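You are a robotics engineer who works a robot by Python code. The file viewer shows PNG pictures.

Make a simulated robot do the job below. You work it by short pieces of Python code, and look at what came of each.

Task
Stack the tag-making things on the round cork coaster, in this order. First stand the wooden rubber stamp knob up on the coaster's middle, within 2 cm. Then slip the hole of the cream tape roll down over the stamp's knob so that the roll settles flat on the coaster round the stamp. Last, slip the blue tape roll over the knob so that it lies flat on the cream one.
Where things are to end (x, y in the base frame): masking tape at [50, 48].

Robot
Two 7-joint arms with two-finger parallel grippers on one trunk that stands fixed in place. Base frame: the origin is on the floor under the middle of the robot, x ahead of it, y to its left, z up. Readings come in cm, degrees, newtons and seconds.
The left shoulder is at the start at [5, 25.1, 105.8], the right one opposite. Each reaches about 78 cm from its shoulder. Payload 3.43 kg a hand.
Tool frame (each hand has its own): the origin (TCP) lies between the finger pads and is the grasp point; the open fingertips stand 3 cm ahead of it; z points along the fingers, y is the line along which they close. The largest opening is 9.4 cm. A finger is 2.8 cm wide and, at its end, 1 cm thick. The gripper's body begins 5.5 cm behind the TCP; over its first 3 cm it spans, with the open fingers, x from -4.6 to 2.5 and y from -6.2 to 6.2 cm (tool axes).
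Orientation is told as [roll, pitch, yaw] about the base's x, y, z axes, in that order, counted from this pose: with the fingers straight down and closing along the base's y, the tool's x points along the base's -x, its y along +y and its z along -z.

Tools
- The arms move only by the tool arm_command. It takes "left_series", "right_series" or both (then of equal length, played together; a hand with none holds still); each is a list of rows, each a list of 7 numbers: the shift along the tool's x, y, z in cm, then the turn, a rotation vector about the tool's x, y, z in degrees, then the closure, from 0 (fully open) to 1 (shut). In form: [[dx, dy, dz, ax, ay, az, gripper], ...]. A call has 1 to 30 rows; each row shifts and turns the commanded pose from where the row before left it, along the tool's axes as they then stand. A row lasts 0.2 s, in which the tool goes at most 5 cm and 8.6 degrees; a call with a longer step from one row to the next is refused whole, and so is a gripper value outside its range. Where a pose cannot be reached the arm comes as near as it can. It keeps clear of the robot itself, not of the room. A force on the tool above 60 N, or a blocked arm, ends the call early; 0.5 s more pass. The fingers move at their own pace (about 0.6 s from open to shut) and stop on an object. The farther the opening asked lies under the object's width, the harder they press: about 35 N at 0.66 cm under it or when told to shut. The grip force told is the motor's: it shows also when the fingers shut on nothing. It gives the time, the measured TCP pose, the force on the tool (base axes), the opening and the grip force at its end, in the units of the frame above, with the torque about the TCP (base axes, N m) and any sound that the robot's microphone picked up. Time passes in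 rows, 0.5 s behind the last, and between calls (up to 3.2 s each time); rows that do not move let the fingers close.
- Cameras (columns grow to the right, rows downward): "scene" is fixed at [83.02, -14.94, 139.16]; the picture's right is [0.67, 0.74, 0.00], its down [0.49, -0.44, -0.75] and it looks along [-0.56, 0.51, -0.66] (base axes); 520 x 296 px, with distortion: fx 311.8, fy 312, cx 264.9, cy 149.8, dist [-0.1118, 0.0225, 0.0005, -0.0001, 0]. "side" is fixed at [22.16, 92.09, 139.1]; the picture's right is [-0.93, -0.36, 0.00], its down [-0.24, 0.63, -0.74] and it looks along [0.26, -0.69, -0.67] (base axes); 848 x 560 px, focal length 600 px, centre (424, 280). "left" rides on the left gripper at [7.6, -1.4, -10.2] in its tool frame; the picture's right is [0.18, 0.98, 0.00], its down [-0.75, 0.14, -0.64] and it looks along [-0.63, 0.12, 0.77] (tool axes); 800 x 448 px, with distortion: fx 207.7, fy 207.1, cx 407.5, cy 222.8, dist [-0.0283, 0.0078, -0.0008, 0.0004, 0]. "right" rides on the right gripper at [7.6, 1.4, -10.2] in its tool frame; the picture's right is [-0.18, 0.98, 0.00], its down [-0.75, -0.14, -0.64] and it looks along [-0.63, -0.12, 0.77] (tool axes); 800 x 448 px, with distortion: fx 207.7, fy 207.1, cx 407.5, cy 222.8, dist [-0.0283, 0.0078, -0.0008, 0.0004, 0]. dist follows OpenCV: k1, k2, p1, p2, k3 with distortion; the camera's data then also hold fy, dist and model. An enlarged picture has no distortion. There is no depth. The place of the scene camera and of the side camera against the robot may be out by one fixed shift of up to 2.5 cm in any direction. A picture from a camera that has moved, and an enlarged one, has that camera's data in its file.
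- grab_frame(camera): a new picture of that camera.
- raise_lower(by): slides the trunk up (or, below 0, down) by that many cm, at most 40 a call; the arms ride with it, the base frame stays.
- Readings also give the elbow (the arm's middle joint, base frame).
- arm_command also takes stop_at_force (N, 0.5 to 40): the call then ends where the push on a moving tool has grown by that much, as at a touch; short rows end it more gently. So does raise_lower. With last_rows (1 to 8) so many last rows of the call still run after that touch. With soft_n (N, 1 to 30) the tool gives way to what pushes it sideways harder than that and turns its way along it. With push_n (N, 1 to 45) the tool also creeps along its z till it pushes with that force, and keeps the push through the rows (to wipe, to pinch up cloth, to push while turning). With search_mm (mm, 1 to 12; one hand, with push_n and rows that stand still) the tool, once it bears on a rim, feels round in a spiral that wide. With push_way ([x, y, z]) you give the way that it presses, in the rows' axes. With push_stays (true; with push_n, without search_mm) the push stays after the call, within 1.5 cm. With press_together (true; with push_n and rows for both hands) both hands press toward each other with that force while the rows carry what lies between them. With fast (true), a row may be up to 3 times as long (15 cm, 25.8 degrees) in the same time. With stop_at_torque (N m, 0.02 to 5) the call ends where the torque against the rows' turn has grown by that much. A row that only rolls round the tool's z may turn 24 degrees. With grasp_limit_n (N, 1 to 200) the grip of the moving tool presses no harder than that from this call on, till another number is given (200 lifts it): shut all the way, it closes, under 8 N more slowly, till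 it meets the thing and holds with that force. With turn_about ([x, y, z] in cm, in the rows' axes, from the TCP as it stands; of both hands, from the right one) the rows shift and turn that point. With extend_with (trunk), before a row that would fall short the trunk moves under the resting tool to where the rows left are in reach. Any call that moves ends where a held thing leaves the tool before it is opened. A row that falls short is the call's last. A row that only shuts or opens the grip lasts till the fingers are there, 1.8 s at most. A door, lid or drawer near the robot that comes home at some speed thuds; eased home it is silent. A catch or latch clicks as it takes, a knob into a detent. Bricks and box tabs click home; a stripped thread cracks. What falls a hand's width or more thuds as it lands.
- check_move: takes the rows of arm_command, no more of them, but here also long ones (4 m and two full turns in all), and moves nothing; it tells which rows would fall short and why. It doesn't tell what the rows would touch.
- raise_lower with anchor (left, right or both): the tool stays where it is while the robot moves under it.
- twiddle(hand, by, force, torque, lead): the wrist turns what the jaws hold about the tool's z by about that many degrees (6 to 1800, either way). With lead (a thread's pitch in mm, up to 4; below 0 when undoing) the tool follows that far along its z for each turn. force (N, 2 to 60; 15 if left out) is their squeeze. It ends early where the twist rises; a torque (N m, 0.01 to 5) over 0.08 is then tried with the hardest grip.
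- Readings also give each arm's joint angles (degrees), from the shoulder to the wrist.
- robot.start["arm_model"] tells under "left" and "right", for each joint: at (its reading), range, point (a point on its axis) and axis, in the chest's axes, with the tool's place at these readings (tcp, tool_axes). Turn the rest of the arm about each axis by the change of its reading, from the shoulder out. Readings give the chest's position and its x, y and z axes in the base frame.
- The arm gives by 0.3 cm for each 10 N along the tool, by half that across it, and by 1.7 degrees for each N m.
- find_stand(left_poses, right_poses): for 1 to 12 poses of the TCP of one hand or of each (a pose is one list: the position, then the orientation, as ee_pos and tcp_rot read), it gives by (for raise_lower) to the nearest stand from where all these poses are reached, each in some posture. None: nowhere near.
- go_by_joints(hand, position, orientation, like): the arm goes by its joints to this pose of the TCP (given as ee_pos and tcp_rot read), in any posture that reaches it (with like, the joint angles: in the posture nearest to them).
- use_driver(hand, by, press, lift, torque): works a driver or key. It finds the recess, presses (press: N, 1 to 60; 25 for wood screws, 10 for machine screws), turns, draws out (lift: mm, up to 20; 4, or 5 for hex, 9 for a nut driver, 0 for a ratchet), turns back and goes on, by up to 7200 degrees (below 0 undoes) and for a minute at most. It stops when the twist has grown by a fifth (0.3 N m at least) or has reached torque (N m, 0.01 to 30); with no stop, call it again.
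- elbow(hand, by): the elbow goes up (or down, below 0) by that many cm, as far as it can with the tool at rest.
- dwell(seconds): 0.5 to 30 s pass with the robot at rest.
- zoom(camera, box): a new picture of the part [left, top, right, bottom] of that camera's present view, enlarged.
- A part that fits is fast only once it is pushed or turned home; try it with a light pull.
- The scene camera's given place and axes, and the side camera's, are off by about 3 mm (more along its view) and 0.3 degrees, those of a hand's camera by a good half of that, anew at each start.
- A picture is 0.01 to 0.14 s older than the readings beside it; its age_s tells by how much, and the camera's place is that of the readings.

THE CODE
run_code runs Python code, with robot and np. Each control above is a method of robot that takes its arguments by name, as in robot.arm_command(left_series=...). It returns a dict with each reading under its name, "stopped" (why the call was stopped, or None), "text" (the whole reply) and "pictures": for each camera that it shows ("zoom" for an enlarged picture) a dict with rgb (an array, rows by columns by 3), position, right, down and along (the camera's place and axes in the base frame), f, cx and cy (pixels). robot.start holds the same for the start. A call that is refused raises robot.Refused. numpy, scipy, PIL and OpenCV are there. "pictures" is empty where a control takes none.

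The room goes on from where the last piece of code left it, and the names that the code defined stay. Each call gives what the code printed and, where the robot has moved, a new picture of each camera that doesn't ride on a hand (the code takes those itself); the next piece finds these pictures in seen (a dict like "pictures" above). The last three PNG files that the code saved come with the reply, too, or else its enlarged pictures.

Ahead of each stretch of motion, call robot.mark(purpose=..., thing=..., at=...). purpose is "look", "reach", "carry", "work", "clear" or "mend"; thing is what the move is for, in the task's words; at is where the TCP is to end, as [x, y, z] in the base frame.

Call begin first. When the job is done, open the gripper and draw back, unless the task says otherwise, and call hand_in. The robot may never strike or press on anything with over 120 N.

Request:
begin()

```text
The code runs in /workdir/runs/start0.
clock: 0.0
left_ee_pos: [35.19, 40.61, 98.48]
left_tcp_rot: [0.1, -0.1, 0.0]
left_wrist_force: [-0.2, 0.5, -0.3]
left_torque: [0.02, -0.01, -0.05]
left_gripper_width: 9.38
left_finger_force: 0.1
left_joint angles: [-10.8, 111.0, 21.1, 112.5, 112.6, -90.4, 28.5]
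left_elbow: [9.11, 52.34, 116.72]
right_ee_pos: [34.14, 0.28, 106.06]
right_tcp_rot: [0.0, 0.0, 0.0]
right_wrist_force: [0.0, -0.5, -0.1]
right_torque: [-0.02, -0.03, 0.02]
right_gripper_width: 9.42
right_finger_force: 0.0
right_joint angles: [112.6, 8.5, -77.6, 93.1, -66.2, 103.4, -90.0]
right_elbow: [32.24, -27.71, 117.58]
trunk travel left (down, up): [-27.4, 15.8]
chest position: [0.0, 0.07, 105.76]
chest axes: [[1.0, 0.0, 0.0], [0.0, 1.0, 0.0], [0.0, 0.0, 1.0]]
at 0 s; pictures: scene, side
```

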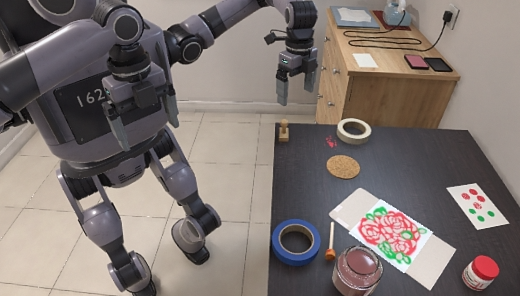

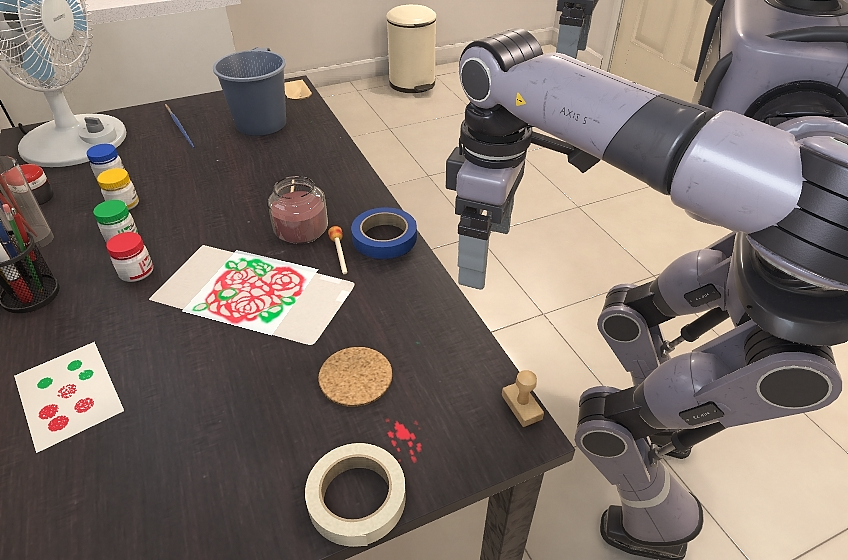

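```python
print(robot.start.keys())
for k,v in robot.start['pictures'].items():
    print(k,{a:(b if a!='rgb' else b.shape) for a,b in v.items()})
print(robot.start['arm_model'])
z1=robot.zoom(camera='side',box=[470,345,580,445])
z2=robot.zoom(camera='side',box=[280,330,440,560])
z3=robot.zoom(camera='side',box=[320,185,440,285])
for k,v in z1['pictures'].items():
    print(k,{a:(b if a!='rgb' else b.shape) for a,b in v.items()})
```

```text
dict_keys(['stopped', 'text', 'clock', 'left_ee_pos', 'left_tcp_rot', 'left_wrist_force', 'left_torque', 'left_gripper_width', 'left_finger_force', 'left_joint angles', 'left_elbow', 'right_ee_pos', 'right_tcp_rot', 'right_wrist_force', 'right_torque', 'right_gripper_width', 'right_finger_force', 'right_joint angles', 'right_elbow', 'trunk travel left (down, up)', 'chest position', 'chest axes', 'pictures', 'arm_model'])
scene {'position': array([ 83.02, -14.94, 139.16]), 'right': array([0.6719, 0.7407, 0.    ]), 'down': array([ 0.4863, -0.4411, -0.7543]), 'along': array([-0.5587,  0.5068, -0.6565]), 'f': 311.8, 'cx': 264.9, 'cy': 149.8, 'fy': 312.0, 'dist': array([-1.118e-01,  2.250e-02,  5.000e-04, -1.000e-04,  0.000e+00]), 'model': 'radial', 'age_s': 0.046, 'rgb': (296, 520, 3)}
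right {'position': array([ 26.5 ,   1.59, 116.34]), 'right': array([ 1.848e-01,  9.828e-01, -2.000e-04]), 'down': array([ 0.7551, -0.142 ,  0.6399]), 'along': array([ 0.6289, -0.1184, -0.7684]), 'f': 207.7, 'cx': 407.5, 'cy': 222.8, 'fy': 207.1, 'dist': array([-0.0283,  0.0078, -0.0008,  0.0004,  0.    ]), 'model': 'radial', 'age_s': 0.039, 'rgb': (448, 800, 3)}
left {'position': array([ 27.46,  39.04, 109.03]), 'right': array([-0.1864,  0.9825,  0.    ]), 'down': array([0.7528, 0.1428, 0.6425]), 'along': array([ 0.6313,  0.1198, -0.7662]), 'f': 207.7, 'cx': 407.5, 'cy': 222.8, 'fy': 207.1, 'dist': array([-0.0283,  0.0078, -0.0008,  0.0004,  0.    ]), 'model': 'radial', 'age_s': 0.051, 'rgb': (448, 800, 3)}
side {'position': array([ 22.16,  92.09, 139.1 ]), 'right': array([-0.9348, -0.3551,  0.    ]), 'down': array([-0.239 ,  0.6292, -0.7396]), 'along': array([ 0.2627, -0.6914, -0.673 ]), 'f': 600.5, 'cx': 424.0, 'cy': 280.0, 'age_s': 0.029, 'rgb': (560, 848, 3)}
{'left': {'at': [-10.81, 110.96, 21.06, 112.53, 112.57, -90.45, 28.54], 'range': [[-66.0, 170.0], [-23.0, 147.0], [-147.0, 147.0], [2.0, 144.0], [-164.0, 164.0], [-115.0, 115.0], [-172.0, 172.0]], 'point': [[5.0, 18.67, 0.0], [5.0, 25.11, 0.0], [5.6, 33.45, 3.14], [8.96, 52.65, 10.77], [17.93, 49.88, 11.61], [35.15, 40.55, 11.77], [35.15, 40.55, 6.27]], 'axis': [[0.0, -1.0, 0.0], [0.9823, 0.0, -0.1876], [-0.0671, -0.9338, -0.3514], [0.1895, 0.3338, -0.9234], [-0.8791, 0.4766, -0.0081], [-0.4766, -0.8791, -0.0001], [-0.0003, 0.0001, 1.0]], 'slides': [False, False, False, False, False, False, False], 'tcp': [35.15, 40.55, -7.23], 'tool_axes': [[-1.0, -0.0013, -0.0003], [-0.0013, 1.0, -0.0001], [0.0003, -0.0001, -1.0]]}, 'right': {'at': [112.55, 8.49, -77.63, 93.15, -66.19, 103.41, -90.04], 'range': [[-66.0, 170.0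], [-23.0, 147.0], [-147.0, 147.0], [2.0, 144.0], [-164.0, 164.0], [-115.0, 115.0], [-172.0, 172.0]], 'point': [[5.0, -18.67, 0.0], [5.0, -25.11, 0.0], [13.15, -26.43, 3.39], [32.28, -27.57, 11.8], [34.12, -18.8, 14.72], [34.14, 0.25, 19.26], [34.14, 0.25, 13.76]], 'axis': [[0.0, -1.0, 0.0], [0.3835, 0.0, -0.9235], [0.9134, -0.1476, 0.3793], [-0.4038, -0.2119, 0.8899], [0.0007, 0.9727, 0.232], [-1.0, 0.0007, 0.0001], [-0.0001, 0.0001, -1.0]], 'slides': [False, False, False, False, False, False, False], 'tcp': [34.13, 0.25, 0.26], 'tool_axes': [[-1.0, 0.0, 0.0001], [0.0, 1.0, 0.0001], [-0.0001, 0.0001, -1.0]]}}
zoom {'position': array([ 22.16,  92.09, 139.1 ]), 'right': array([-0.9348, -0.3551,  0.    ]), 'down': array([-0.239 ,  0.6292, -0.7396]), 'along': array([ 0.2627, -0.6914, -0.673 ]), 'f': 3362.7, 'cx': -141.6, 'cy': -364.0, 'age_s': 0.029, 'rgb': (560, 848, 3)}
at 0 s; pictures: 002_zoom.png, 003_zoom.png, 004_zoom.png
```

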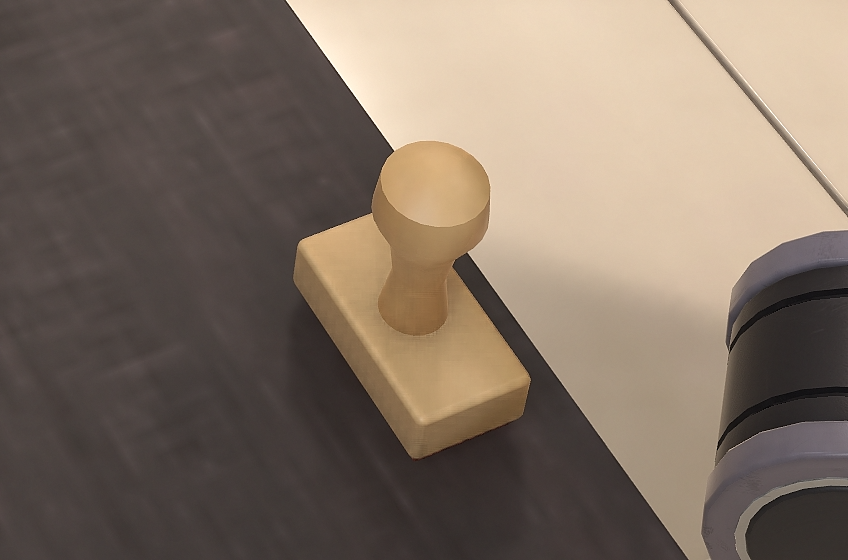

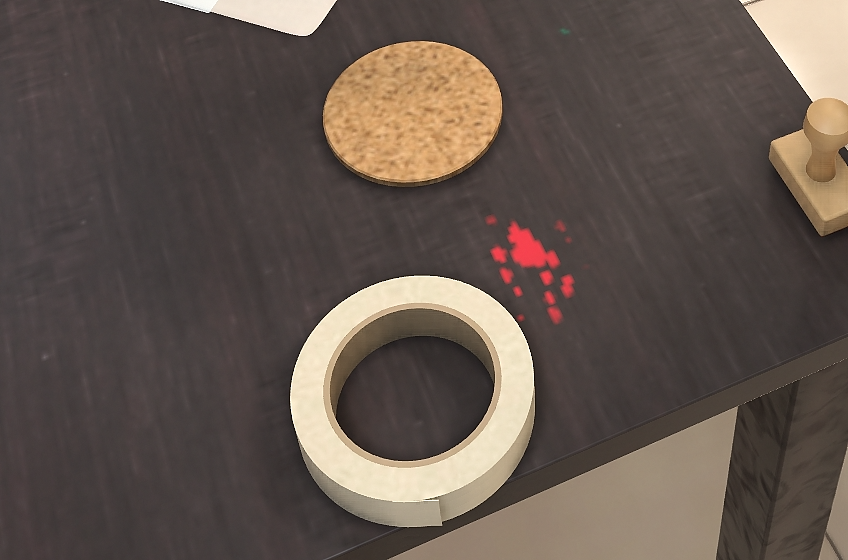

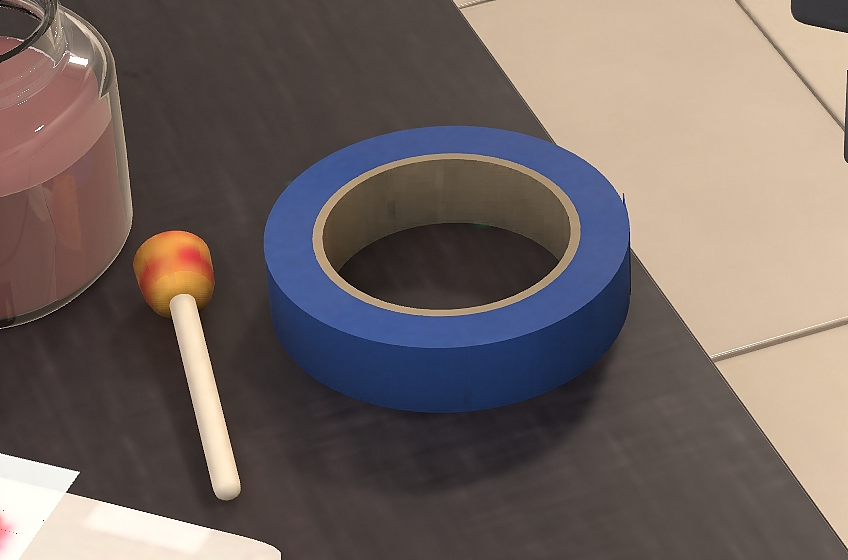

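```python
from PIL import Image
import cv2
P0=robot.start['pictures']
def save(p,name,s=1):
    im=Image.fromarray(p['rgb'] if isinstance(p,dict) else p)
    if s!=1: im=im.resize((int(im.width*s),int(im.height*s)),Image.LANCZOS)
    im.save(name)
save(P0['left'],'l0.png',1.5);save(P0['right'],'r0.png',1.5)
z4=robot.zoom(camera='scene',box=[260,105,390,190])
save(z4['pictures']['zoom'],'z4.png')
```

```text
at 0 s; pictures: l0.png, r0.png, z4.png
```

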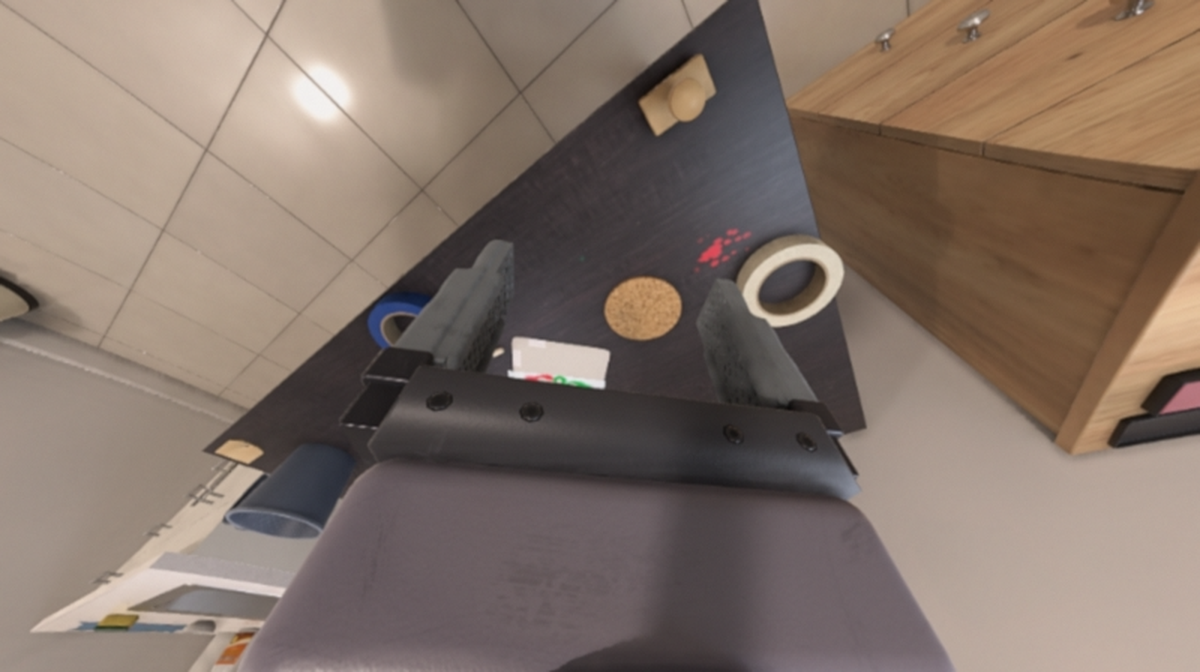

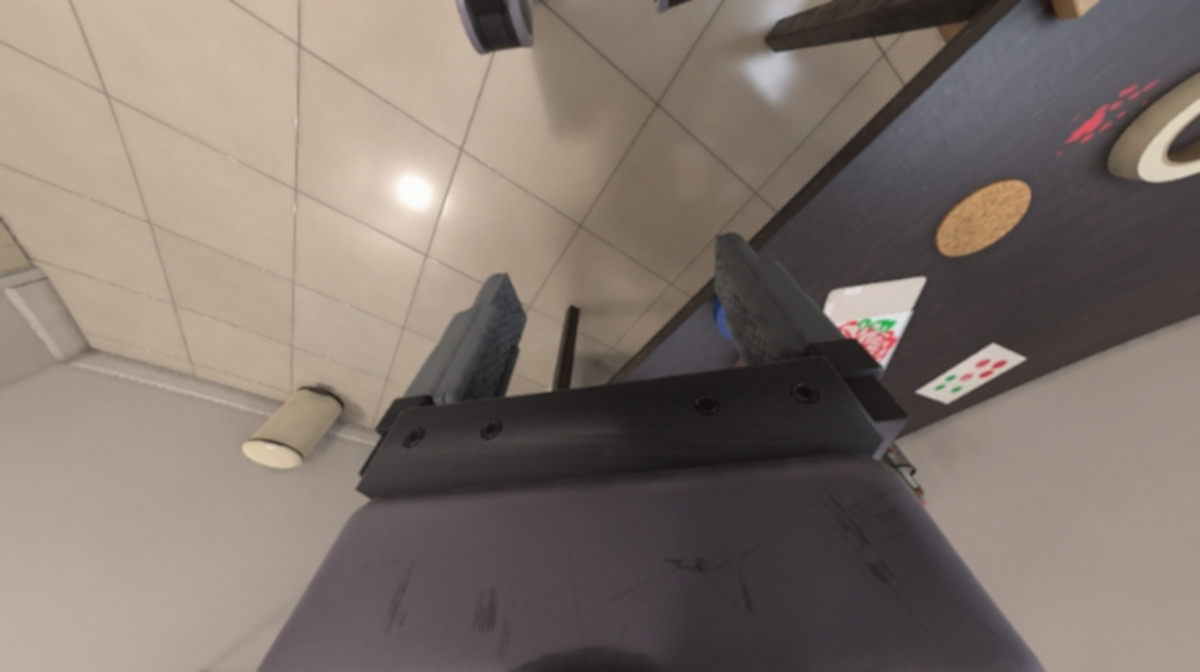

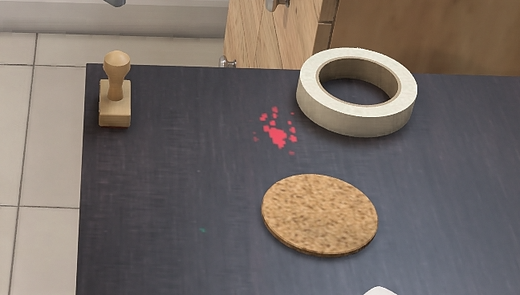

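```python
def ray(p,u,v):
    fx=p['f'];fy=p.get('fy',fx)
    if 'dist' in p and p['dist'] is not None:
        K=np.array([[fx,0,p['cx']],[0,fy,p['cy']],[0,0,1]])
        x,y=cv2.undistortPoints(np.array([[[u,v]]],float),K,np.array(p['dist'],float))[0,0]
    else:
        x=(u-p['cx'])/fx;y=(v-p['cy'])/fy
    d=x*np.array(p['right'])+y*np.array(p['down'])+np.array(p['along'])
    return np.array(p['position'],float),d/np.linalg.norm(d)
def proj(p,X):
    X=np.atleast_2d(X)-np.array(p['position'])
    c=np.stack([X@p['right'],X@p['down'],X@p['along']],1)
    fx=p['f'];fy=p.get('fy',fx)
    K=np.array([[fx,0,p['cx']],[0,fy,p['cy']],[0,0,1]])
    d=np.array(p['dist'],float) if p.get('dist') is not None else np.zeros(5)
    return cv2.projectPoints(c,np.zeros(3),np.zeros(3),K,d)[0][:,0]
def onz(p,u,v,z):
    o,d=ray(p,u,v);return o+d*(z-o[2])/d[2]
def tri(*rs):
    A=np.zeros((3,3));b=np.zeros(3)
    for o,d in rs:
        M=np.eye(3)-np.outer(d,d);A+=M;b+=M@o
    X=np.linalg.solve(A,b)
    return X,[float(np.linalg.norm(np.cross(X-o,d))) for o,d in rs]
def Z(cam,box): return robot.zoom(camera=cam,box=box)['pictures']['zoom']
np.set_printoptions(precision=2,suppress=True)
S_st=z1['pictures']['zoom'];S_cc=z2['pictures']['zoom'];S_bl=z3['pictures']['zoom'];C_all=z4['pictures']['zoom']
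L_st=Z('left',[395,25,525,100])
L_cc=Z('left',[385,135,585,245])
R_cc=Z('right',[600,40,800,180])
save(L_st,'a.png');save(L_cc,'b.png');save(R_cc,'c.png')
```

```text
at 0 s; pictures: a.png, b.png, c.png
```

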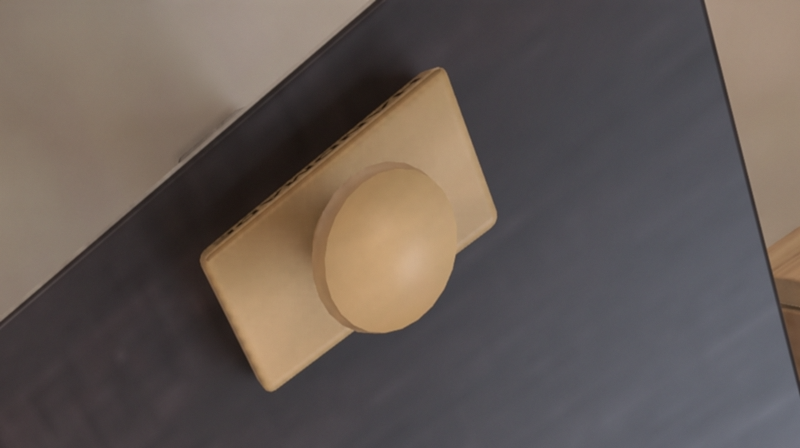

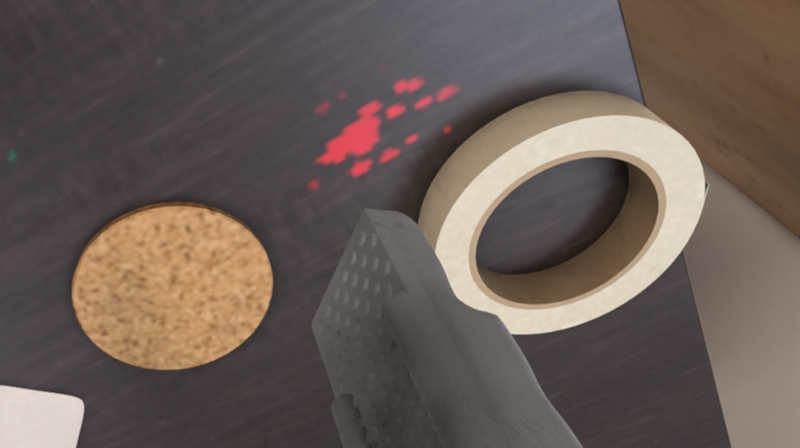

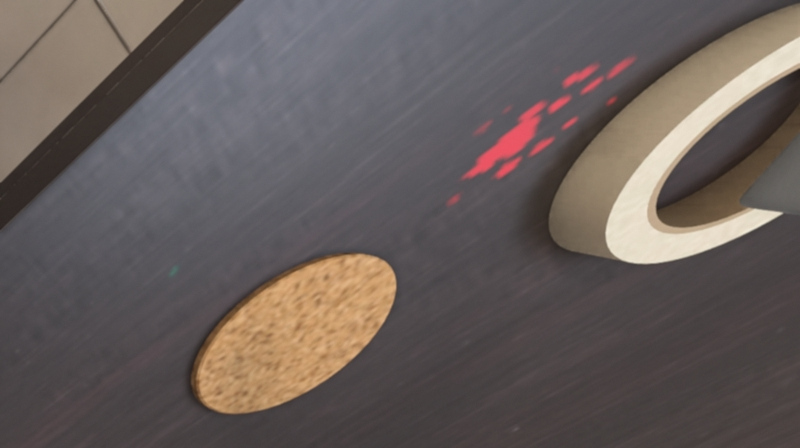

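```python
pts={'A':[(313,185),(453,200),(491,219),(292,153)],'G':[(12,155),(174,271),(565,31),(203,230)],'B':[(447,129),(611,101),(521,317),(293,113)],'C':[(447,93),(620,68),(555,314),(275,109)]}
for k,v in pts.items():
    r=[ray(p,*uv) for p,uv in zip([L_cc,R_cc,S_cc,C_all],v)]
    a=tri(r[0],r[1]);b=tri(r[2],r[3])
    print(k,a,b,a[0]-b[0])
C_st=Z('scene',[262,110,312,150]);C_cc=Z('scene',[315,112,385,185]);C_bl=Z('scene',[262,212,345,275])
save(C_st,'a.png',1.5);save(C_cc,'b.png',1.5);save(C_bl,'c.png',1.5)
```

```text
A (array([43.21, 52.61, 74.89]), [0.2753629796480455, 0.27536297964805245]) (array([42.51, 52.04, 74.26]), [0.1435419450763567, 0.14354194507636417]) [0.7  0.57 0.62]
G (array([44.34, 38.75, 74.95]), [0.22384171439438288, 0.22384171439438227]) (array([43.66, 38.34, 74.18]), [0.13180677209296718, 0.1318067720929604]) [0.68 0.4  0.77]
B (array([39.57, 57.52, 74.75]), [0.26355725600908764, 0.2635572560091018]) (array([38.85, 56.82, 74.3 ]), [0.16718891220243776, 0.16718891220244522]) [0.71 0.7  0.45]
C (array([38.05, 56.79, 74.72]), [0.25754368836384817, 0.25754368836384817]) (array([37.31, 56.04, 74.3 ]), [0.1264429348597702, 0.12644293485975747]) [0.75 0.74 0.43]
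at 0 s; pictures: a.png, b.png, c.png
```

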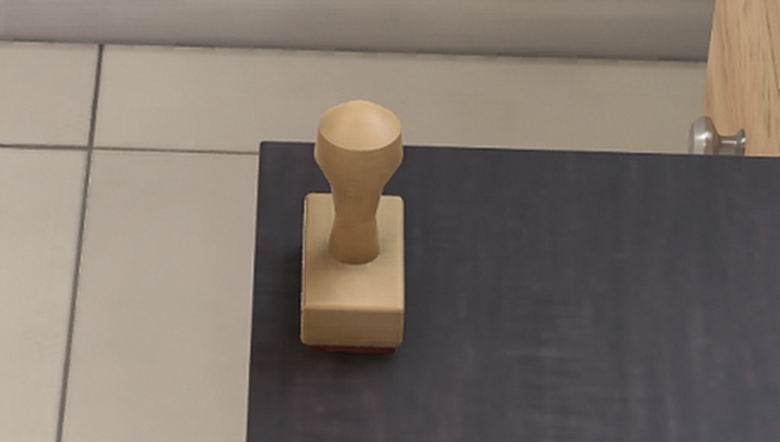

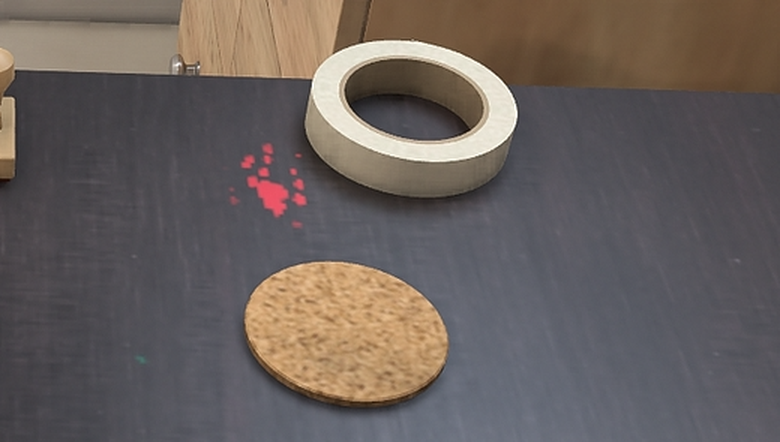

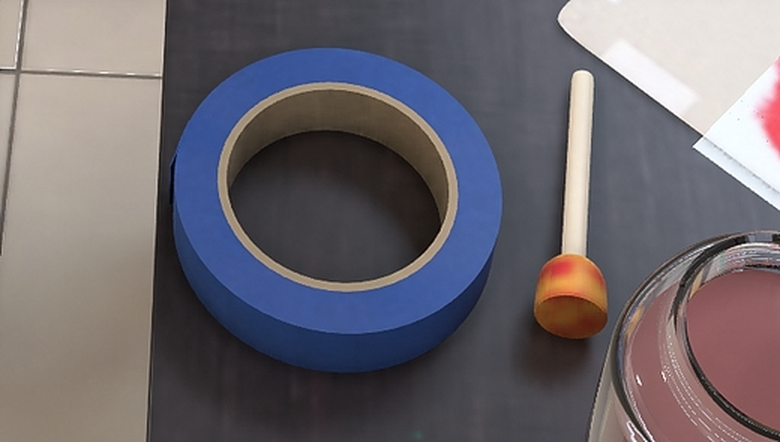

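```python
from scipy.optimize import least_squares
SH=np.array([0.7,0.6,0.6])
def sh(p):
    q=dict(p);q['position']=np.array(p['position'])+SH;return q
def circ(P):
    P=np.array(P)[:,:2]
    A=np.c_[2*P,np.ones(len(P))];s=np.linalg.lstsq(A,(P**2).sum(1),rcond=None)[0]
    r=np.sqrt(s[2]+s[0]**2+s[1]**2);return s[:2],r,np.std(np.linalg.norm(P-s[:2],axis=1))
def fitc(obs,z0,fixz=False):
    def res(x):
        out=[]
        for p,uvs in obs:
            for uv in uvs:
                X=onz(p,*uv,z0 if fixz else x[2]);out.append(np.linalg.norm(X[:2]-x[:2])-x[3])
        return out+[1e-3*(x[2]-z0)]
    c,r,_=circ([onz(obs[0][0],*uv,z0) for uv in obs[0][1]])
    s=least_squares(res,[c[0],c[1],z0,r]);return s.x,np.std(s.fun)
d15=lambda l:[(u/1.5,v/1.5) for u,v in l]
co_S=[(323,116),(420,41),(502,105),(410,182),(350,64),(480,62),(480,153),(345,161)]
co_C=d15([(245,315),(325,261),(448,342),(365,402),(280,372),(410,286)])
co_L=[(73,289),(180,206),(273,284),(165,370)]
print('coaster',fitc([(sh(S_cc),co_S),(sh(C_cc),co_C)],75.4),fitc([(L_cc,co_L)],75.4,True))
cr_S=[(290,398),(420,276),(535,385),(410,501),(325,313),(500,305)]
cr_C=d15([(311,90),(395,40),(518,112),(430,161)])
cr_L=[(610,115),(705,185),(525,334),(437,245),(495,160),(650,280)]
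print('cream out',fitc([(sh(S_cc),cr_S),(sh(C_cc),cr_C)],77.4),fitc([(L_cc,cr_L)],77.4,True))
cri_S=[(330,388),(415,308),(495,380),(410,461)]
cri_C=d15([(345,92),(405,58),(484,108),(425,140)])
print('cream in',fitc([(sh(S_cc),cri_S),(sh(C_cc),cri_C)],77.4))
bl_S=[(264,243),(450,126),(630,230),(445,348)]
bl_C=d15([(175,180),(335,48),(502,195),(340,334)])
print('blue out',fitc([(sh(S_bl),bl_S),(sh(C_bl),bl_C)],77.4))
bli_S=[(322,236),(447,159),(570,231),(445,310)]
bli_C=d15([(228,183),(335,89),(448,190),(340,283)])
print('blue in',fitc([(sh(S_bl),bli_S),(sh(C_bl),bli_C)],77.4))
# stamp top corners
cs={'nearside-right':[(530,378),(306/1.5,195/1.5),(443,70)],'nearside-left':[(420,425),(403/1.5,197/1.5),(497,218)],'far-left':[(298,241),(404/1.5,311/1.5),(270,391)]}
for k,v in cs.items():
    print(k,tri(ray(sh(S_st),*v[0]),ray(sh(C_st),*v[1])),tri(ray(sh(S_st),*v[0]),ray(sh(C_st),*v[1]),ray(L_st,*v[2])))
print('4th',tri(ray(sh(C_st),302/1.5,308/1.5),ray(L_st,203,262)))
print('knob ring',tri(ray(sh(S_st),435,184),ray(sh(C_st),360/1.5,127/1.5),ray(L_st,391,250)))
print('knob ring',fitc([(sh(S_st),[(381,180),(435,141),(490,188),(440,227)]),(sh(C_st),d15([(319,127),(401,127),(360,150)])),(L_st,[(325,262),(400,167),(457,235),(380,333)])],81))
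print('neck base',fitc([(sh(S_st),[(379,305),(412,334),(447,312)]),(sh(C_st),d15([(329,252),(354,264),(380,252)]))],77))
```

```text
coaster (array([50.03, 47.7 , 75.3 ,  4.97]), np.float64(0.08476325794307364)) (array([50.44, 47.7 , 75.4 ,  5.05]), np.float64(0.012315256044756667))
cream out (array([42.31, 63.52, 77.27,  5.61]), np.float64(0.09302789093724936)) (array([42.58, 63.67, 77.4 ,  5.63]), np.float64(0.0557101107984809))
cream in (array([42.32, 63.54, 77.29,  3.79]), np.float64(0.1011705296007492))
blue out (array([58.54, 18.25, 77.23,  5.58]), np.float64(0.06456500401698255))
blue in (array([58.55, 18.27, 77.24,  3.79]), np.float64(0.051712895746901154))
nearside-right (array([24.7 , 45.7 , 76.59]), [0.09751544755409718, 0.09751544755409446]) (array([24.72, 45.7 , 76.59]), [0.11339596173237014, 0.08303426362561968, 0.034207325451328915])
nearside-left (array([26.73, 47.81, 76.59]), [0.1237012019059992, 0.12370120190599318]) (array([26.74, 47.77, 76.57]), [0.12221558875109041, 0.13582691829282187, 0.05601900183723228])
far-left (array([30.61, 43.88, 76.59]), [0.14422862561972508, 0.14422862561974245]) (array([30.64, 43.84, 76.59]), [0.16050294985178803, 0.13721659266288194, 0.058407841422927584])
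4th (array([28.68, 41.72, 76.64]), [0.03805437336912877, 0.038054373369137896])
knob ring (array([27.65, 44.78, 81.13]), [0.11136771312683197, 0.11688221878607116, 0.04623645609484485])
knob ring (array([27.66, 44.78, 81.19,  1.21]), np.float64(0.07364240569208398))
neck base (array([27.63, 44.81, 76.71,  0.79]), np.float64(0.08848422316687152))
at 0 s; pictures: none, as the robot has not moved
```

```python
F1=Z('scene',[85,60,205,160]);F2=Z('scene',[255,20,345,115]);F3=Z('side',[420,130,540,300])
save(F1,'a.png',2);save(F2,'b.png',2);save(F3,'c.png',1.3)
```

```text
at 0 s; pictures: a.png, b.png, c.png
```

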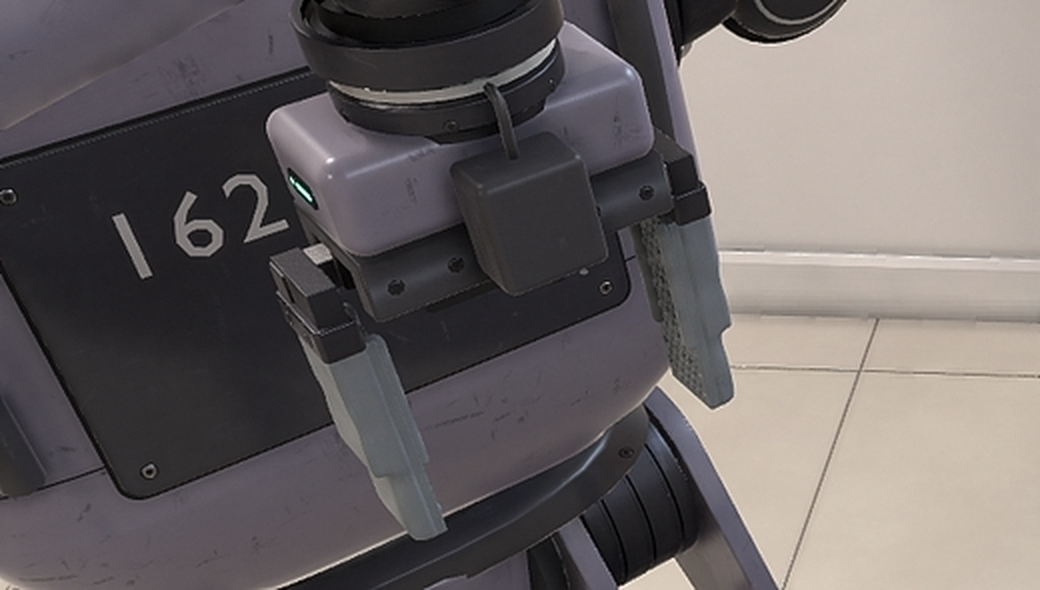

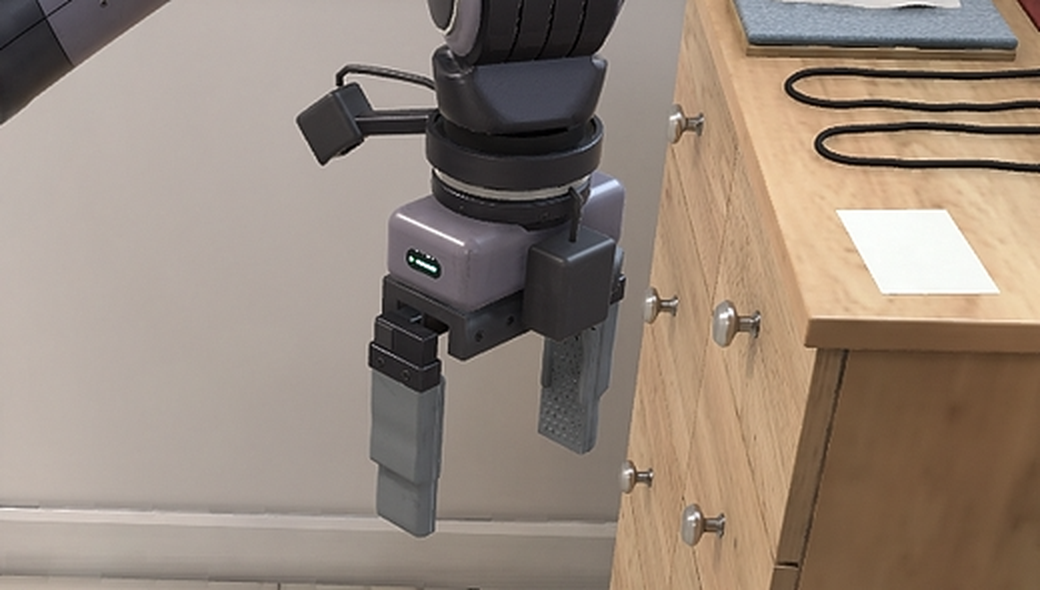

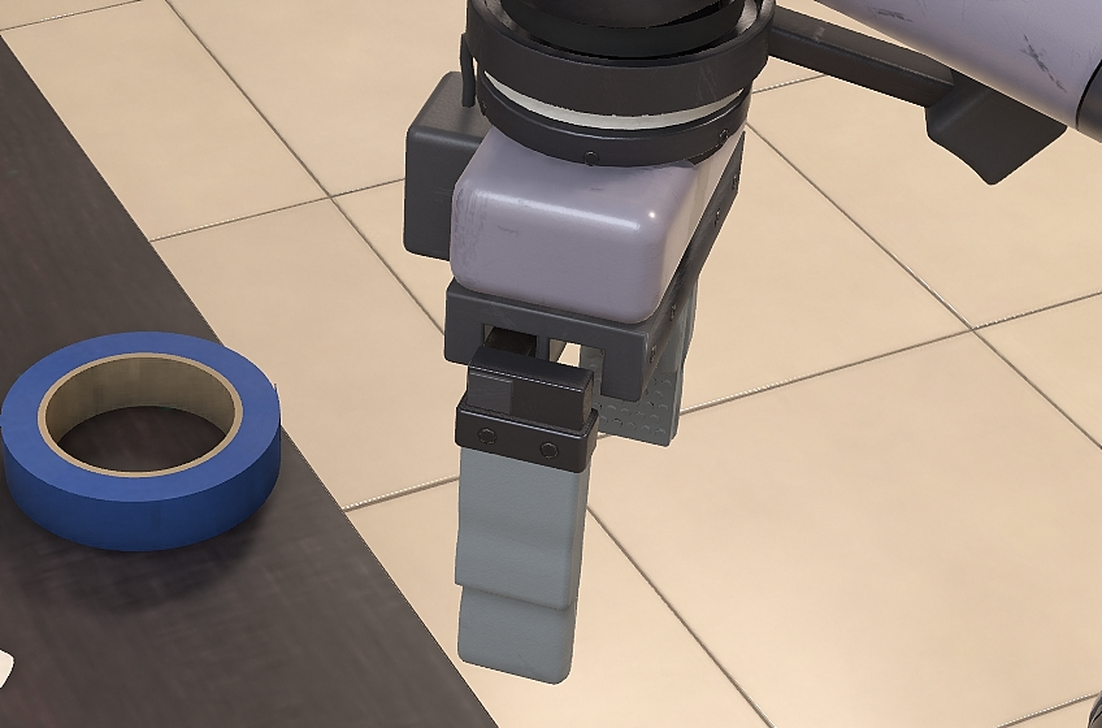

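```python
from scipy.spatial.transform import Rotation as Rot, Slerp
R0=np.diag([-1.,1,-1])
def RM(rpy): return Rot.from_euler('xyz',rpy,degrees=True).as_matrix()@R0
last=robot.start
def pose(r=None):
    r=r or last
    return np.array(r['left_ee_pos'],float),RM(r['left_tcp_rot'])
def gw(w): return float(np.clip(1-w/9.4,0,1))
def smooth_path(pts,rad):
    pts=[np.array(p,float) for p in pts];out=[pts[0]]
    for i in range(1,len(pts)-1):
        a,b,c=pts[i-1:i+2];la=np.linalg.norm(a-b);lc=np.linalg.norm(c-b)
        p=b+(a-b)/la*min(rad,la*.5);q=b+(c-b)/lc*min(rad,lc*.5)
        for t in np.linspace(0,1,15): out.append((1-t)**2*p+2*t*(1-t)*b+t*t*q)
    out.append(pts[-1]);return np.array(out)
def plan(wps,rpy,g0,g1=None,vmax=3.5,rad=5,n=None,gspan=(0,1),rspan=(0,1),start=None):
    p0,Ra=start or pose();Rb=RM(rpy) if np.ndim(rpy)==1 else rpy
    g1=g0 if g1 is None else g1
    P=smooth_path([p0]+list(wps),rad);s=np.r_[0,np.cumsum(np.linalg.norm(np.diff(P,axis=0),axis=1))]
    ang=np.degrees(Rot.from_matrix(Ra.T@Rb).magnitude())
    n=n or int(max(2,np.ceil(1.5*s[-1]/vmax),np.ceil(1.5*ang/7.5/(rspan[1]-rspan[0]))))
    sl=Slerp([0,1],Rot.from_matrix([Ra,Rb]));rows=[];pp,Rp=p0,Ra
    for k in range(1,n+1):
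        t=k/n;u=3*t*t-2*t**3
        p=np.array([np.interp(u*s[-1],s,P[:,i]) for i in range(3)])
        R=sl(np.clip((u-rspan[0])/(rspan[1]-rspan[0]),0,1)).as_matrix()
        g=g0+(g1-g0)*np.clip((u-gspan[0])/(gspan[1]-gspan[0]),0,1)
        rows.append([*map(float,Rp.T@(p-pp)),*map(float,Rot.from_matrix(Rp.T@R).as_rotvec(degrees=True)),float(g)])
        pp,Rp=p,R
    return rows
def still(g,n=1): return [[0,0,0,0,0,0,float(g)] for _ in range(n)]
def run(rows,**k):
    global last
    last=robot.arm_command(left_series=rows,**k)
    print({a:last[a] for a in ['stopped','clock','left_ee_pos','left_tcp_rot','left_wrist_force','left_torque','left_gripper_width','left_finger_force','left_elbow','left_joint angles','chest position'] if a in last})
    for l in last['text'].splitlines():
        if 'sound' in l.lower() or 'heard' in l.lower(): print(l)
    return last
print('cabinet corner',tri(ray(P0['left'],788/1.5,103/1.5),ray(sh(P0['scene']),349,70)))
print('jar rim',tri(ray(sh(P0['side']),294,189),ray(sh(P0['scene']),362,262)))
print('dauber',tri(ray(sh(S_bl),175,270),ray(sh(C_bl),571/1.5,296/1.5)),tri(ray(sh(S_bl),227,490),ray(sh(C_bl),582/1.5,78/1.5)))
YAW=[0,0,-45]
seq=[(27.67,44.78,87),(27.67,44.78,80.8),(27.67,44.78,86),(50.2,47.7,86),(50.2,47.7,81.3),(50.2,47.7,89),(39.2,60.3,87),(39.2,60.3,78.5),(39.2,60.3,89),(47,44.5,89),(47,44.5,79),(47,44.5,89),(55.3,15,87),(55.3,15,78.5),(55.3,15,89),(47,44.5,89),(47,44.5,81.4)]
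rows=[];st=pose()
for q in seq:
    rows+=plan([q],YAW,0.3,n=1,start=st);st=(np.array(q),RM(YAW))
print(robot.check_move(left_series=rows)['text'])
```

```text
cabinet corner (array([33.93, 50.65, 98.11]), [9.16053917375033, 9.16053917375033])
jar rim (array([73.64, 20.91, 82.96]), [0.07735577597570178, 0.0773557759757094])
dauber (array([66.28, 21.5 , 76.01]), [0.060552466246237134, 0.06055246624621031]) (array([60.75, 29.26, 75.14]), [0.062093007395458366, 0.06209300739546674])
every row is in reach
at 0 s; pictures: scene, side
```

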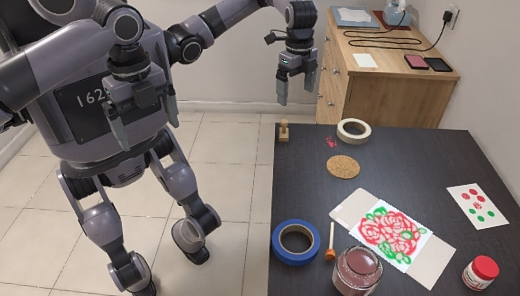

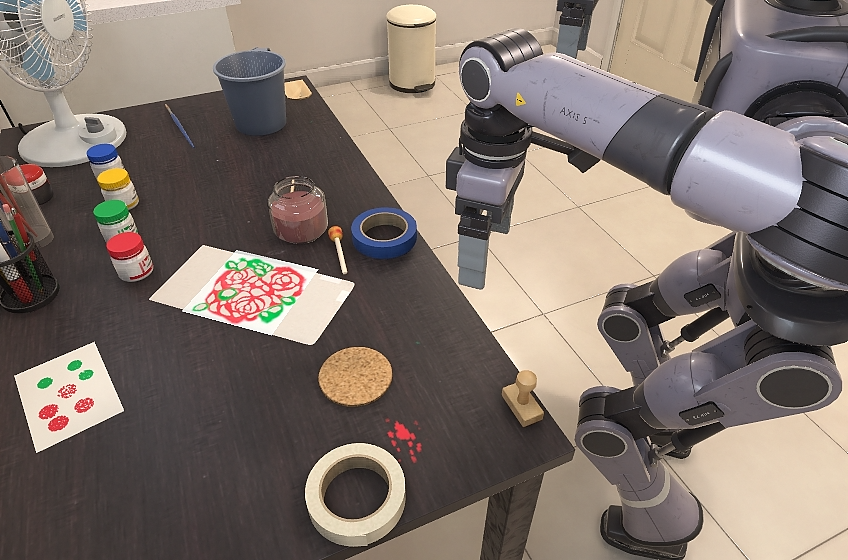

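```python
print('cabinet corner',tri(ray(P0['left'],1072/1.5,453/1.5),ray(sh(P0['scene']),349,70)))
robot.mark(purpose='reach',thing='wooden rubber stamp',at=[27.67,44.78,80.8])
rows=plan([(27.67,44.78,92),(27.67,44.78,86.5)],YAW,0,gw(5.5),rad=4)
print(len(rows))
r=run(rows)
pl=robot.grab_frame(camera='left')['pictures']['left'];save(pl,'a.png',1.5)
zl=Z('left',[320,90,500,260]);save(zl,'b.png',1.5)
zs=Z('scene',[250,80,320,150]);save(zs,'c.png',2)
```

```text
cabinet corner (array([37.26, 62.11, 99.59]), [2.2731567993556174, 2.2731567993556188])
10
{'stopped': None, 'clock': 2.4, 'left_ee_pos': [27.62, 44.8, 86.4], 'left_tcp_rot': [-0.2, -0.2, -44.9], 'left_wrist_force': [0.7, -1.5, -0.3], 'left_torque': [-0.01, 0.0, -0.02], 'left_gripper_width': 5.6, 'left_finger_force': 0.1, 'left_elbow': [1.12, 54.13, 98.16], 'left_joint angles': [-35.7, 70.7, 45.2, 126.5, 82.0, -105.4, -22.2], 'chest position': [0.0, 0.07, 105.76]}
at 2 s; pictures: scene, side, a.png, b.png, c.png
```

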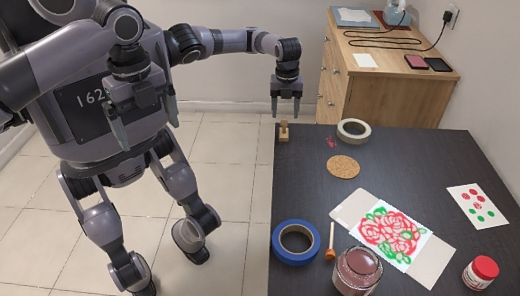

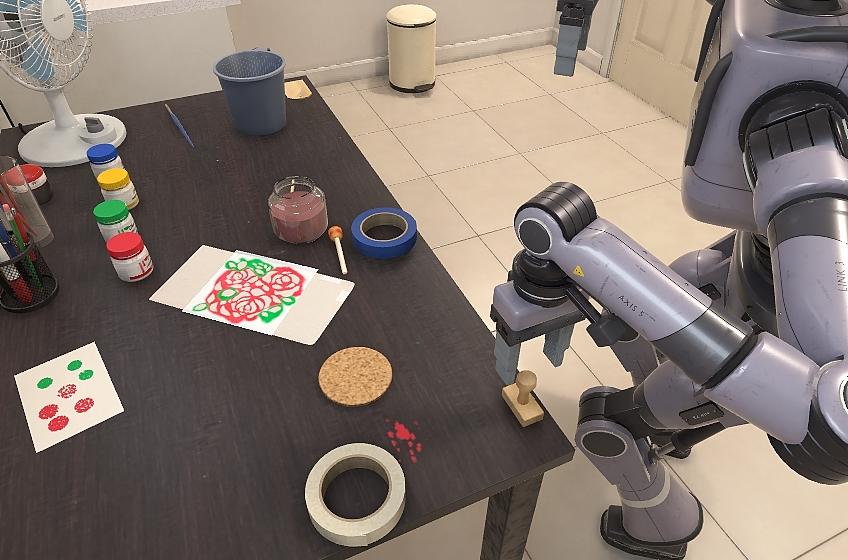

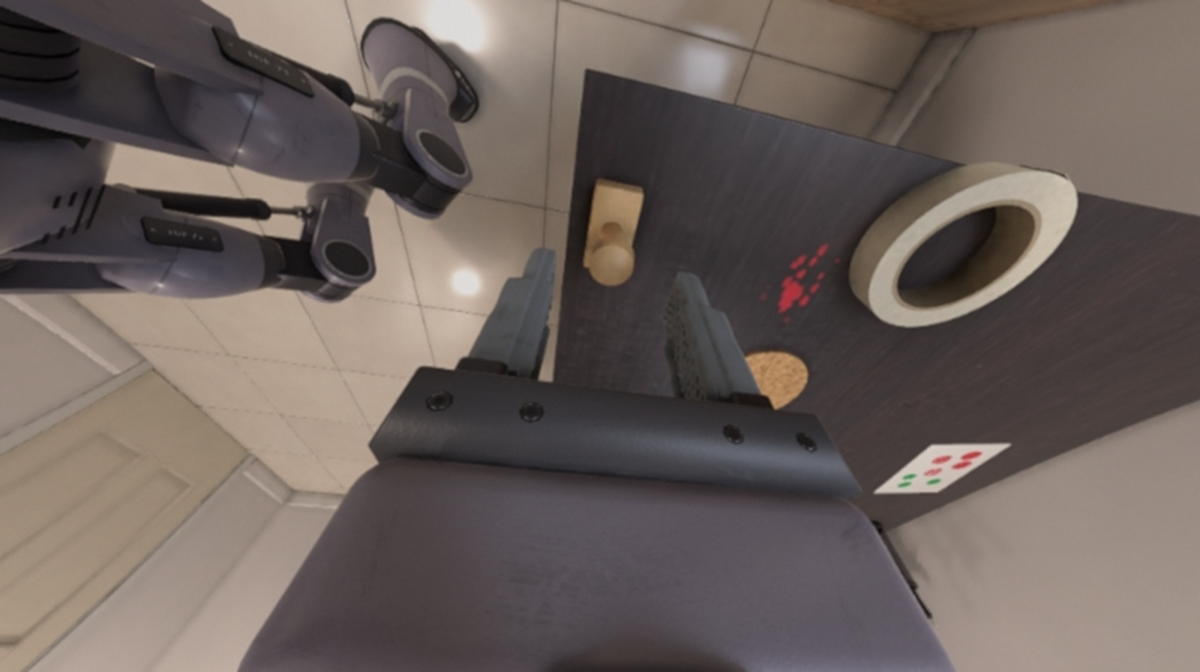

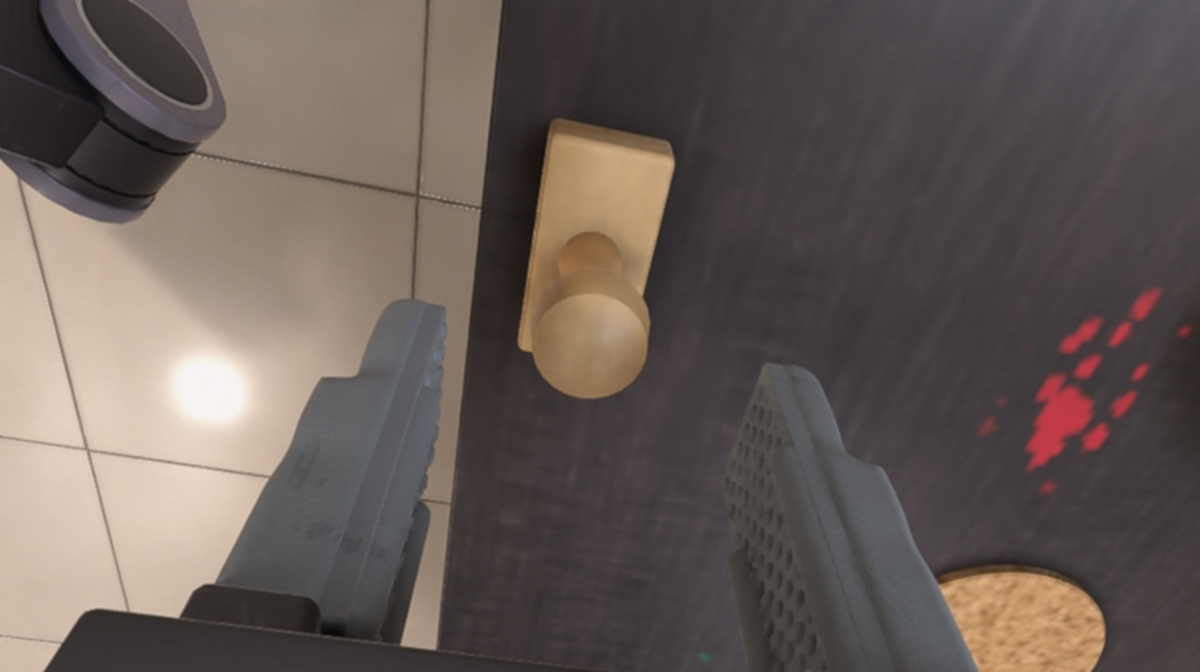

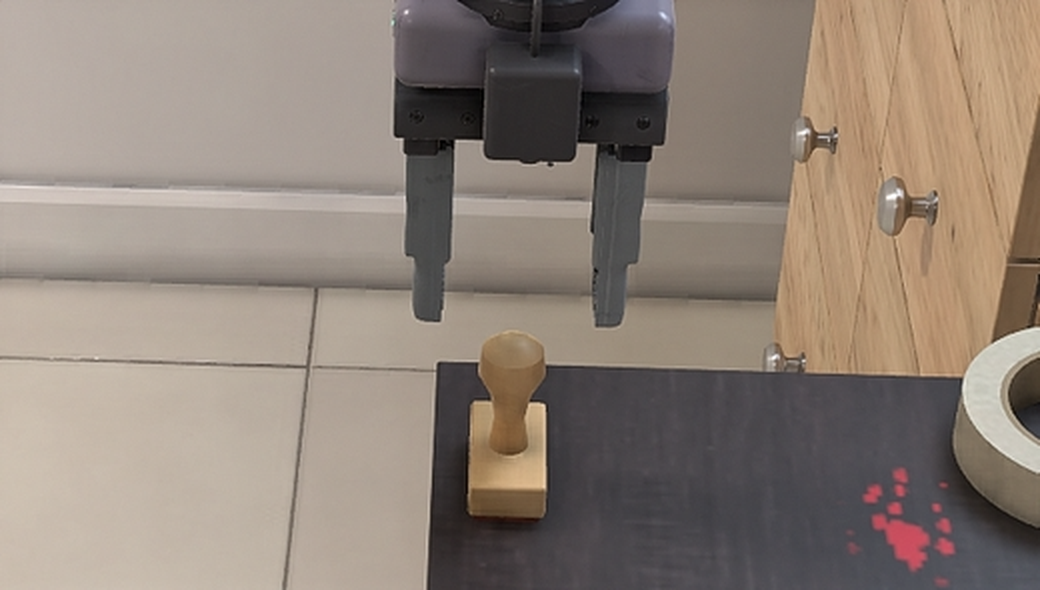

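```python
print('cab',onz(P0['left'],788/1.5,103/1.5,0),tri(ray(P0['left'],1072/1.5,453/1.5),ray(sh(P0['scene']),459,77)))
def tool2base(q,r=None):
    p,R=pose(r);return p+np.atleast_2d(q)@R.T
def base2tool(X,r=None):
    p,R=pose(r);return (np.atleast_2d(X)-p)@R
w=last['left_gripper_width']/2
tips=tool2base([[1.4,-w,3],[1.4,w,3],[-1.4,-w,3],[-1.4,w,3]])
print(proj(zl,tips)*1.5, proj(sh(zs),tips)*2)
print('knob proj',proj(zl,[27.66,44.78,81.19])*1.5,proj(sh(zs),[27.66,44.78,81.19])*2)
print(tri(ray(zl,550/1.5,131/1.5),ray(L_st,443,70)),tri(ray(zl,675/1.5,158/1.5),ray(L_st,497,218)),tri(ray(zl,520/1.5,350/1.5),ray(L_st,203,262)))
print(fitc([(zl,d15([(532,345),(590,293),(647,345),(590,398)]))],81.2,True))
for k,uv in {'A':(1047,488),'G':(704,658),'B':(1184,332),'C':(1147,302)}.items():
    v=pts[k];print(k,tri(ray(zl,uv[0]/1.5,uv[1]/1.5),ray(L_cc,*v[0])),tri(ray(zl,uv[0]/1.5,uv[1]/1.5),ray(L_cc,*v[0]),ray(R_cc,*v[1])))
zd=Z('side',[470,320,600,440]);save(zd,'a.png')
print(proj(sh(zd),tips))
```

```text
cab [23.46 89.42  0.  ] (array([ 56.21, 112.66,  85.83]), [0.4125688109498741, 0.4125688109498643])
[[455.35 291.61]
 [763.57 345.28]
 [444.17 425.55]
 [719.91 468.17]] [[438.35 277.85]
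 [585.49 282.2 ]
 [436.75 320.1 ]
 [587.09 324.62]]
knob proj [[598.6  334.61]] [[510.14 349.24]]
(array([24.71, 45.56, 76.98]), [0.09425517656512636, 0.09425517656512437]) (array([26.74, 47.58, 77.  ]), [0.027088104392116764, 0.027088104392113243]) (array([28.61, 41.64, 77.04]), [0.036945629705171554, 0.03694562970516985])
(array([27.8 , 44.45, 81.2 ,  1.22]), np.float64(0.002914075560379379))
A (array([43.31, 52.47, 75.21]), [0.08841005548129573, 0.08841005548126632]) (array([43.14, 52.41, 75.17]), [0.10137996765942953, 0.24825337535688266, 0.3306128843923839])
G (array([44.42, 38.72, 75.19]), [0.059683337366901394, 0.059683337366906675]) (array([44.31, 38.69, 75.12]), [0.09622840448524995, 0.18961098458001052, 0.27351435591406476])
B (array([39.61, 57.21, 75.29]), [0.0820701588602921, 0.08207015886029945]) (array([39.49, 57.18, 75.17]), [0.13390526838635772, 0.23653867564839548, 0.34423858452953765])
C (array([38.17, 56.57, 75.11]), [0.07358110927351048, 0.07358110927349856]) (array([38.01, 56.51, 75.06]), [0.11525545771533173, 0.22700883949370335, 0.32490119401099715])
[[515.21 218.67]
 [326.89 290.64]
 [456.13 143.1 ]
 [271.33 211.44]]
at 2 s; pictures: a.png
```

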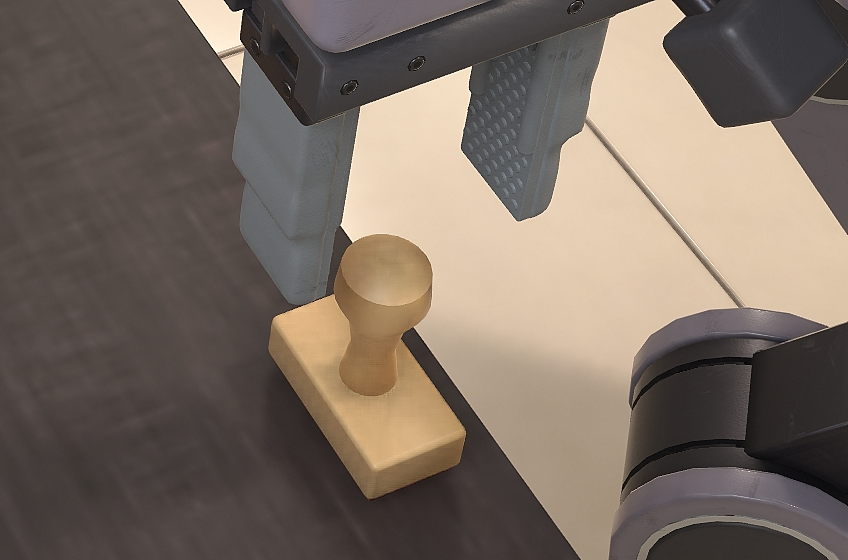

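```python
robot.mark(purpose='reach',thing='wooden rubber stamp',at=[27.62,44.68,80.9])
rows=plan([(27.62,44.68,80.9)],YAW,gw(5.5),gw(4.2),vmax=2)+still(1.0,1)
r=run(rows,grasp_limit_n=20)
zl=Z('left',[320,120,500,290]);save(zl,'b.png',1.5)
zs=Z('scene',[250,80,320,150]);save(zs,'c.png',2)
```

```text
{'stopped': None, 'clock': 5.6, 'left_ee_pos': [27.66, 44.57, 81.22], 'left_tcp_rot': [0.2, 0.0, -44.9], 'left_wrist_force': [0.6, -0.3, 0.4], 'left_torque': [0.0, 0.01, 0.01], 'left_gripper_width': 2.45, 'left_finger_force': 17.0, 'left_elbow': [-0.14, 53.05, 97.19], 'left_joint angles': [-38.5, 68.4, 37.2, 125.8, 74.2, -97.0, -23.5], 'chest position': [0.0, 0.07, 105.76]}
at 6 s; pictures: scene, side, b.png, c.png
```

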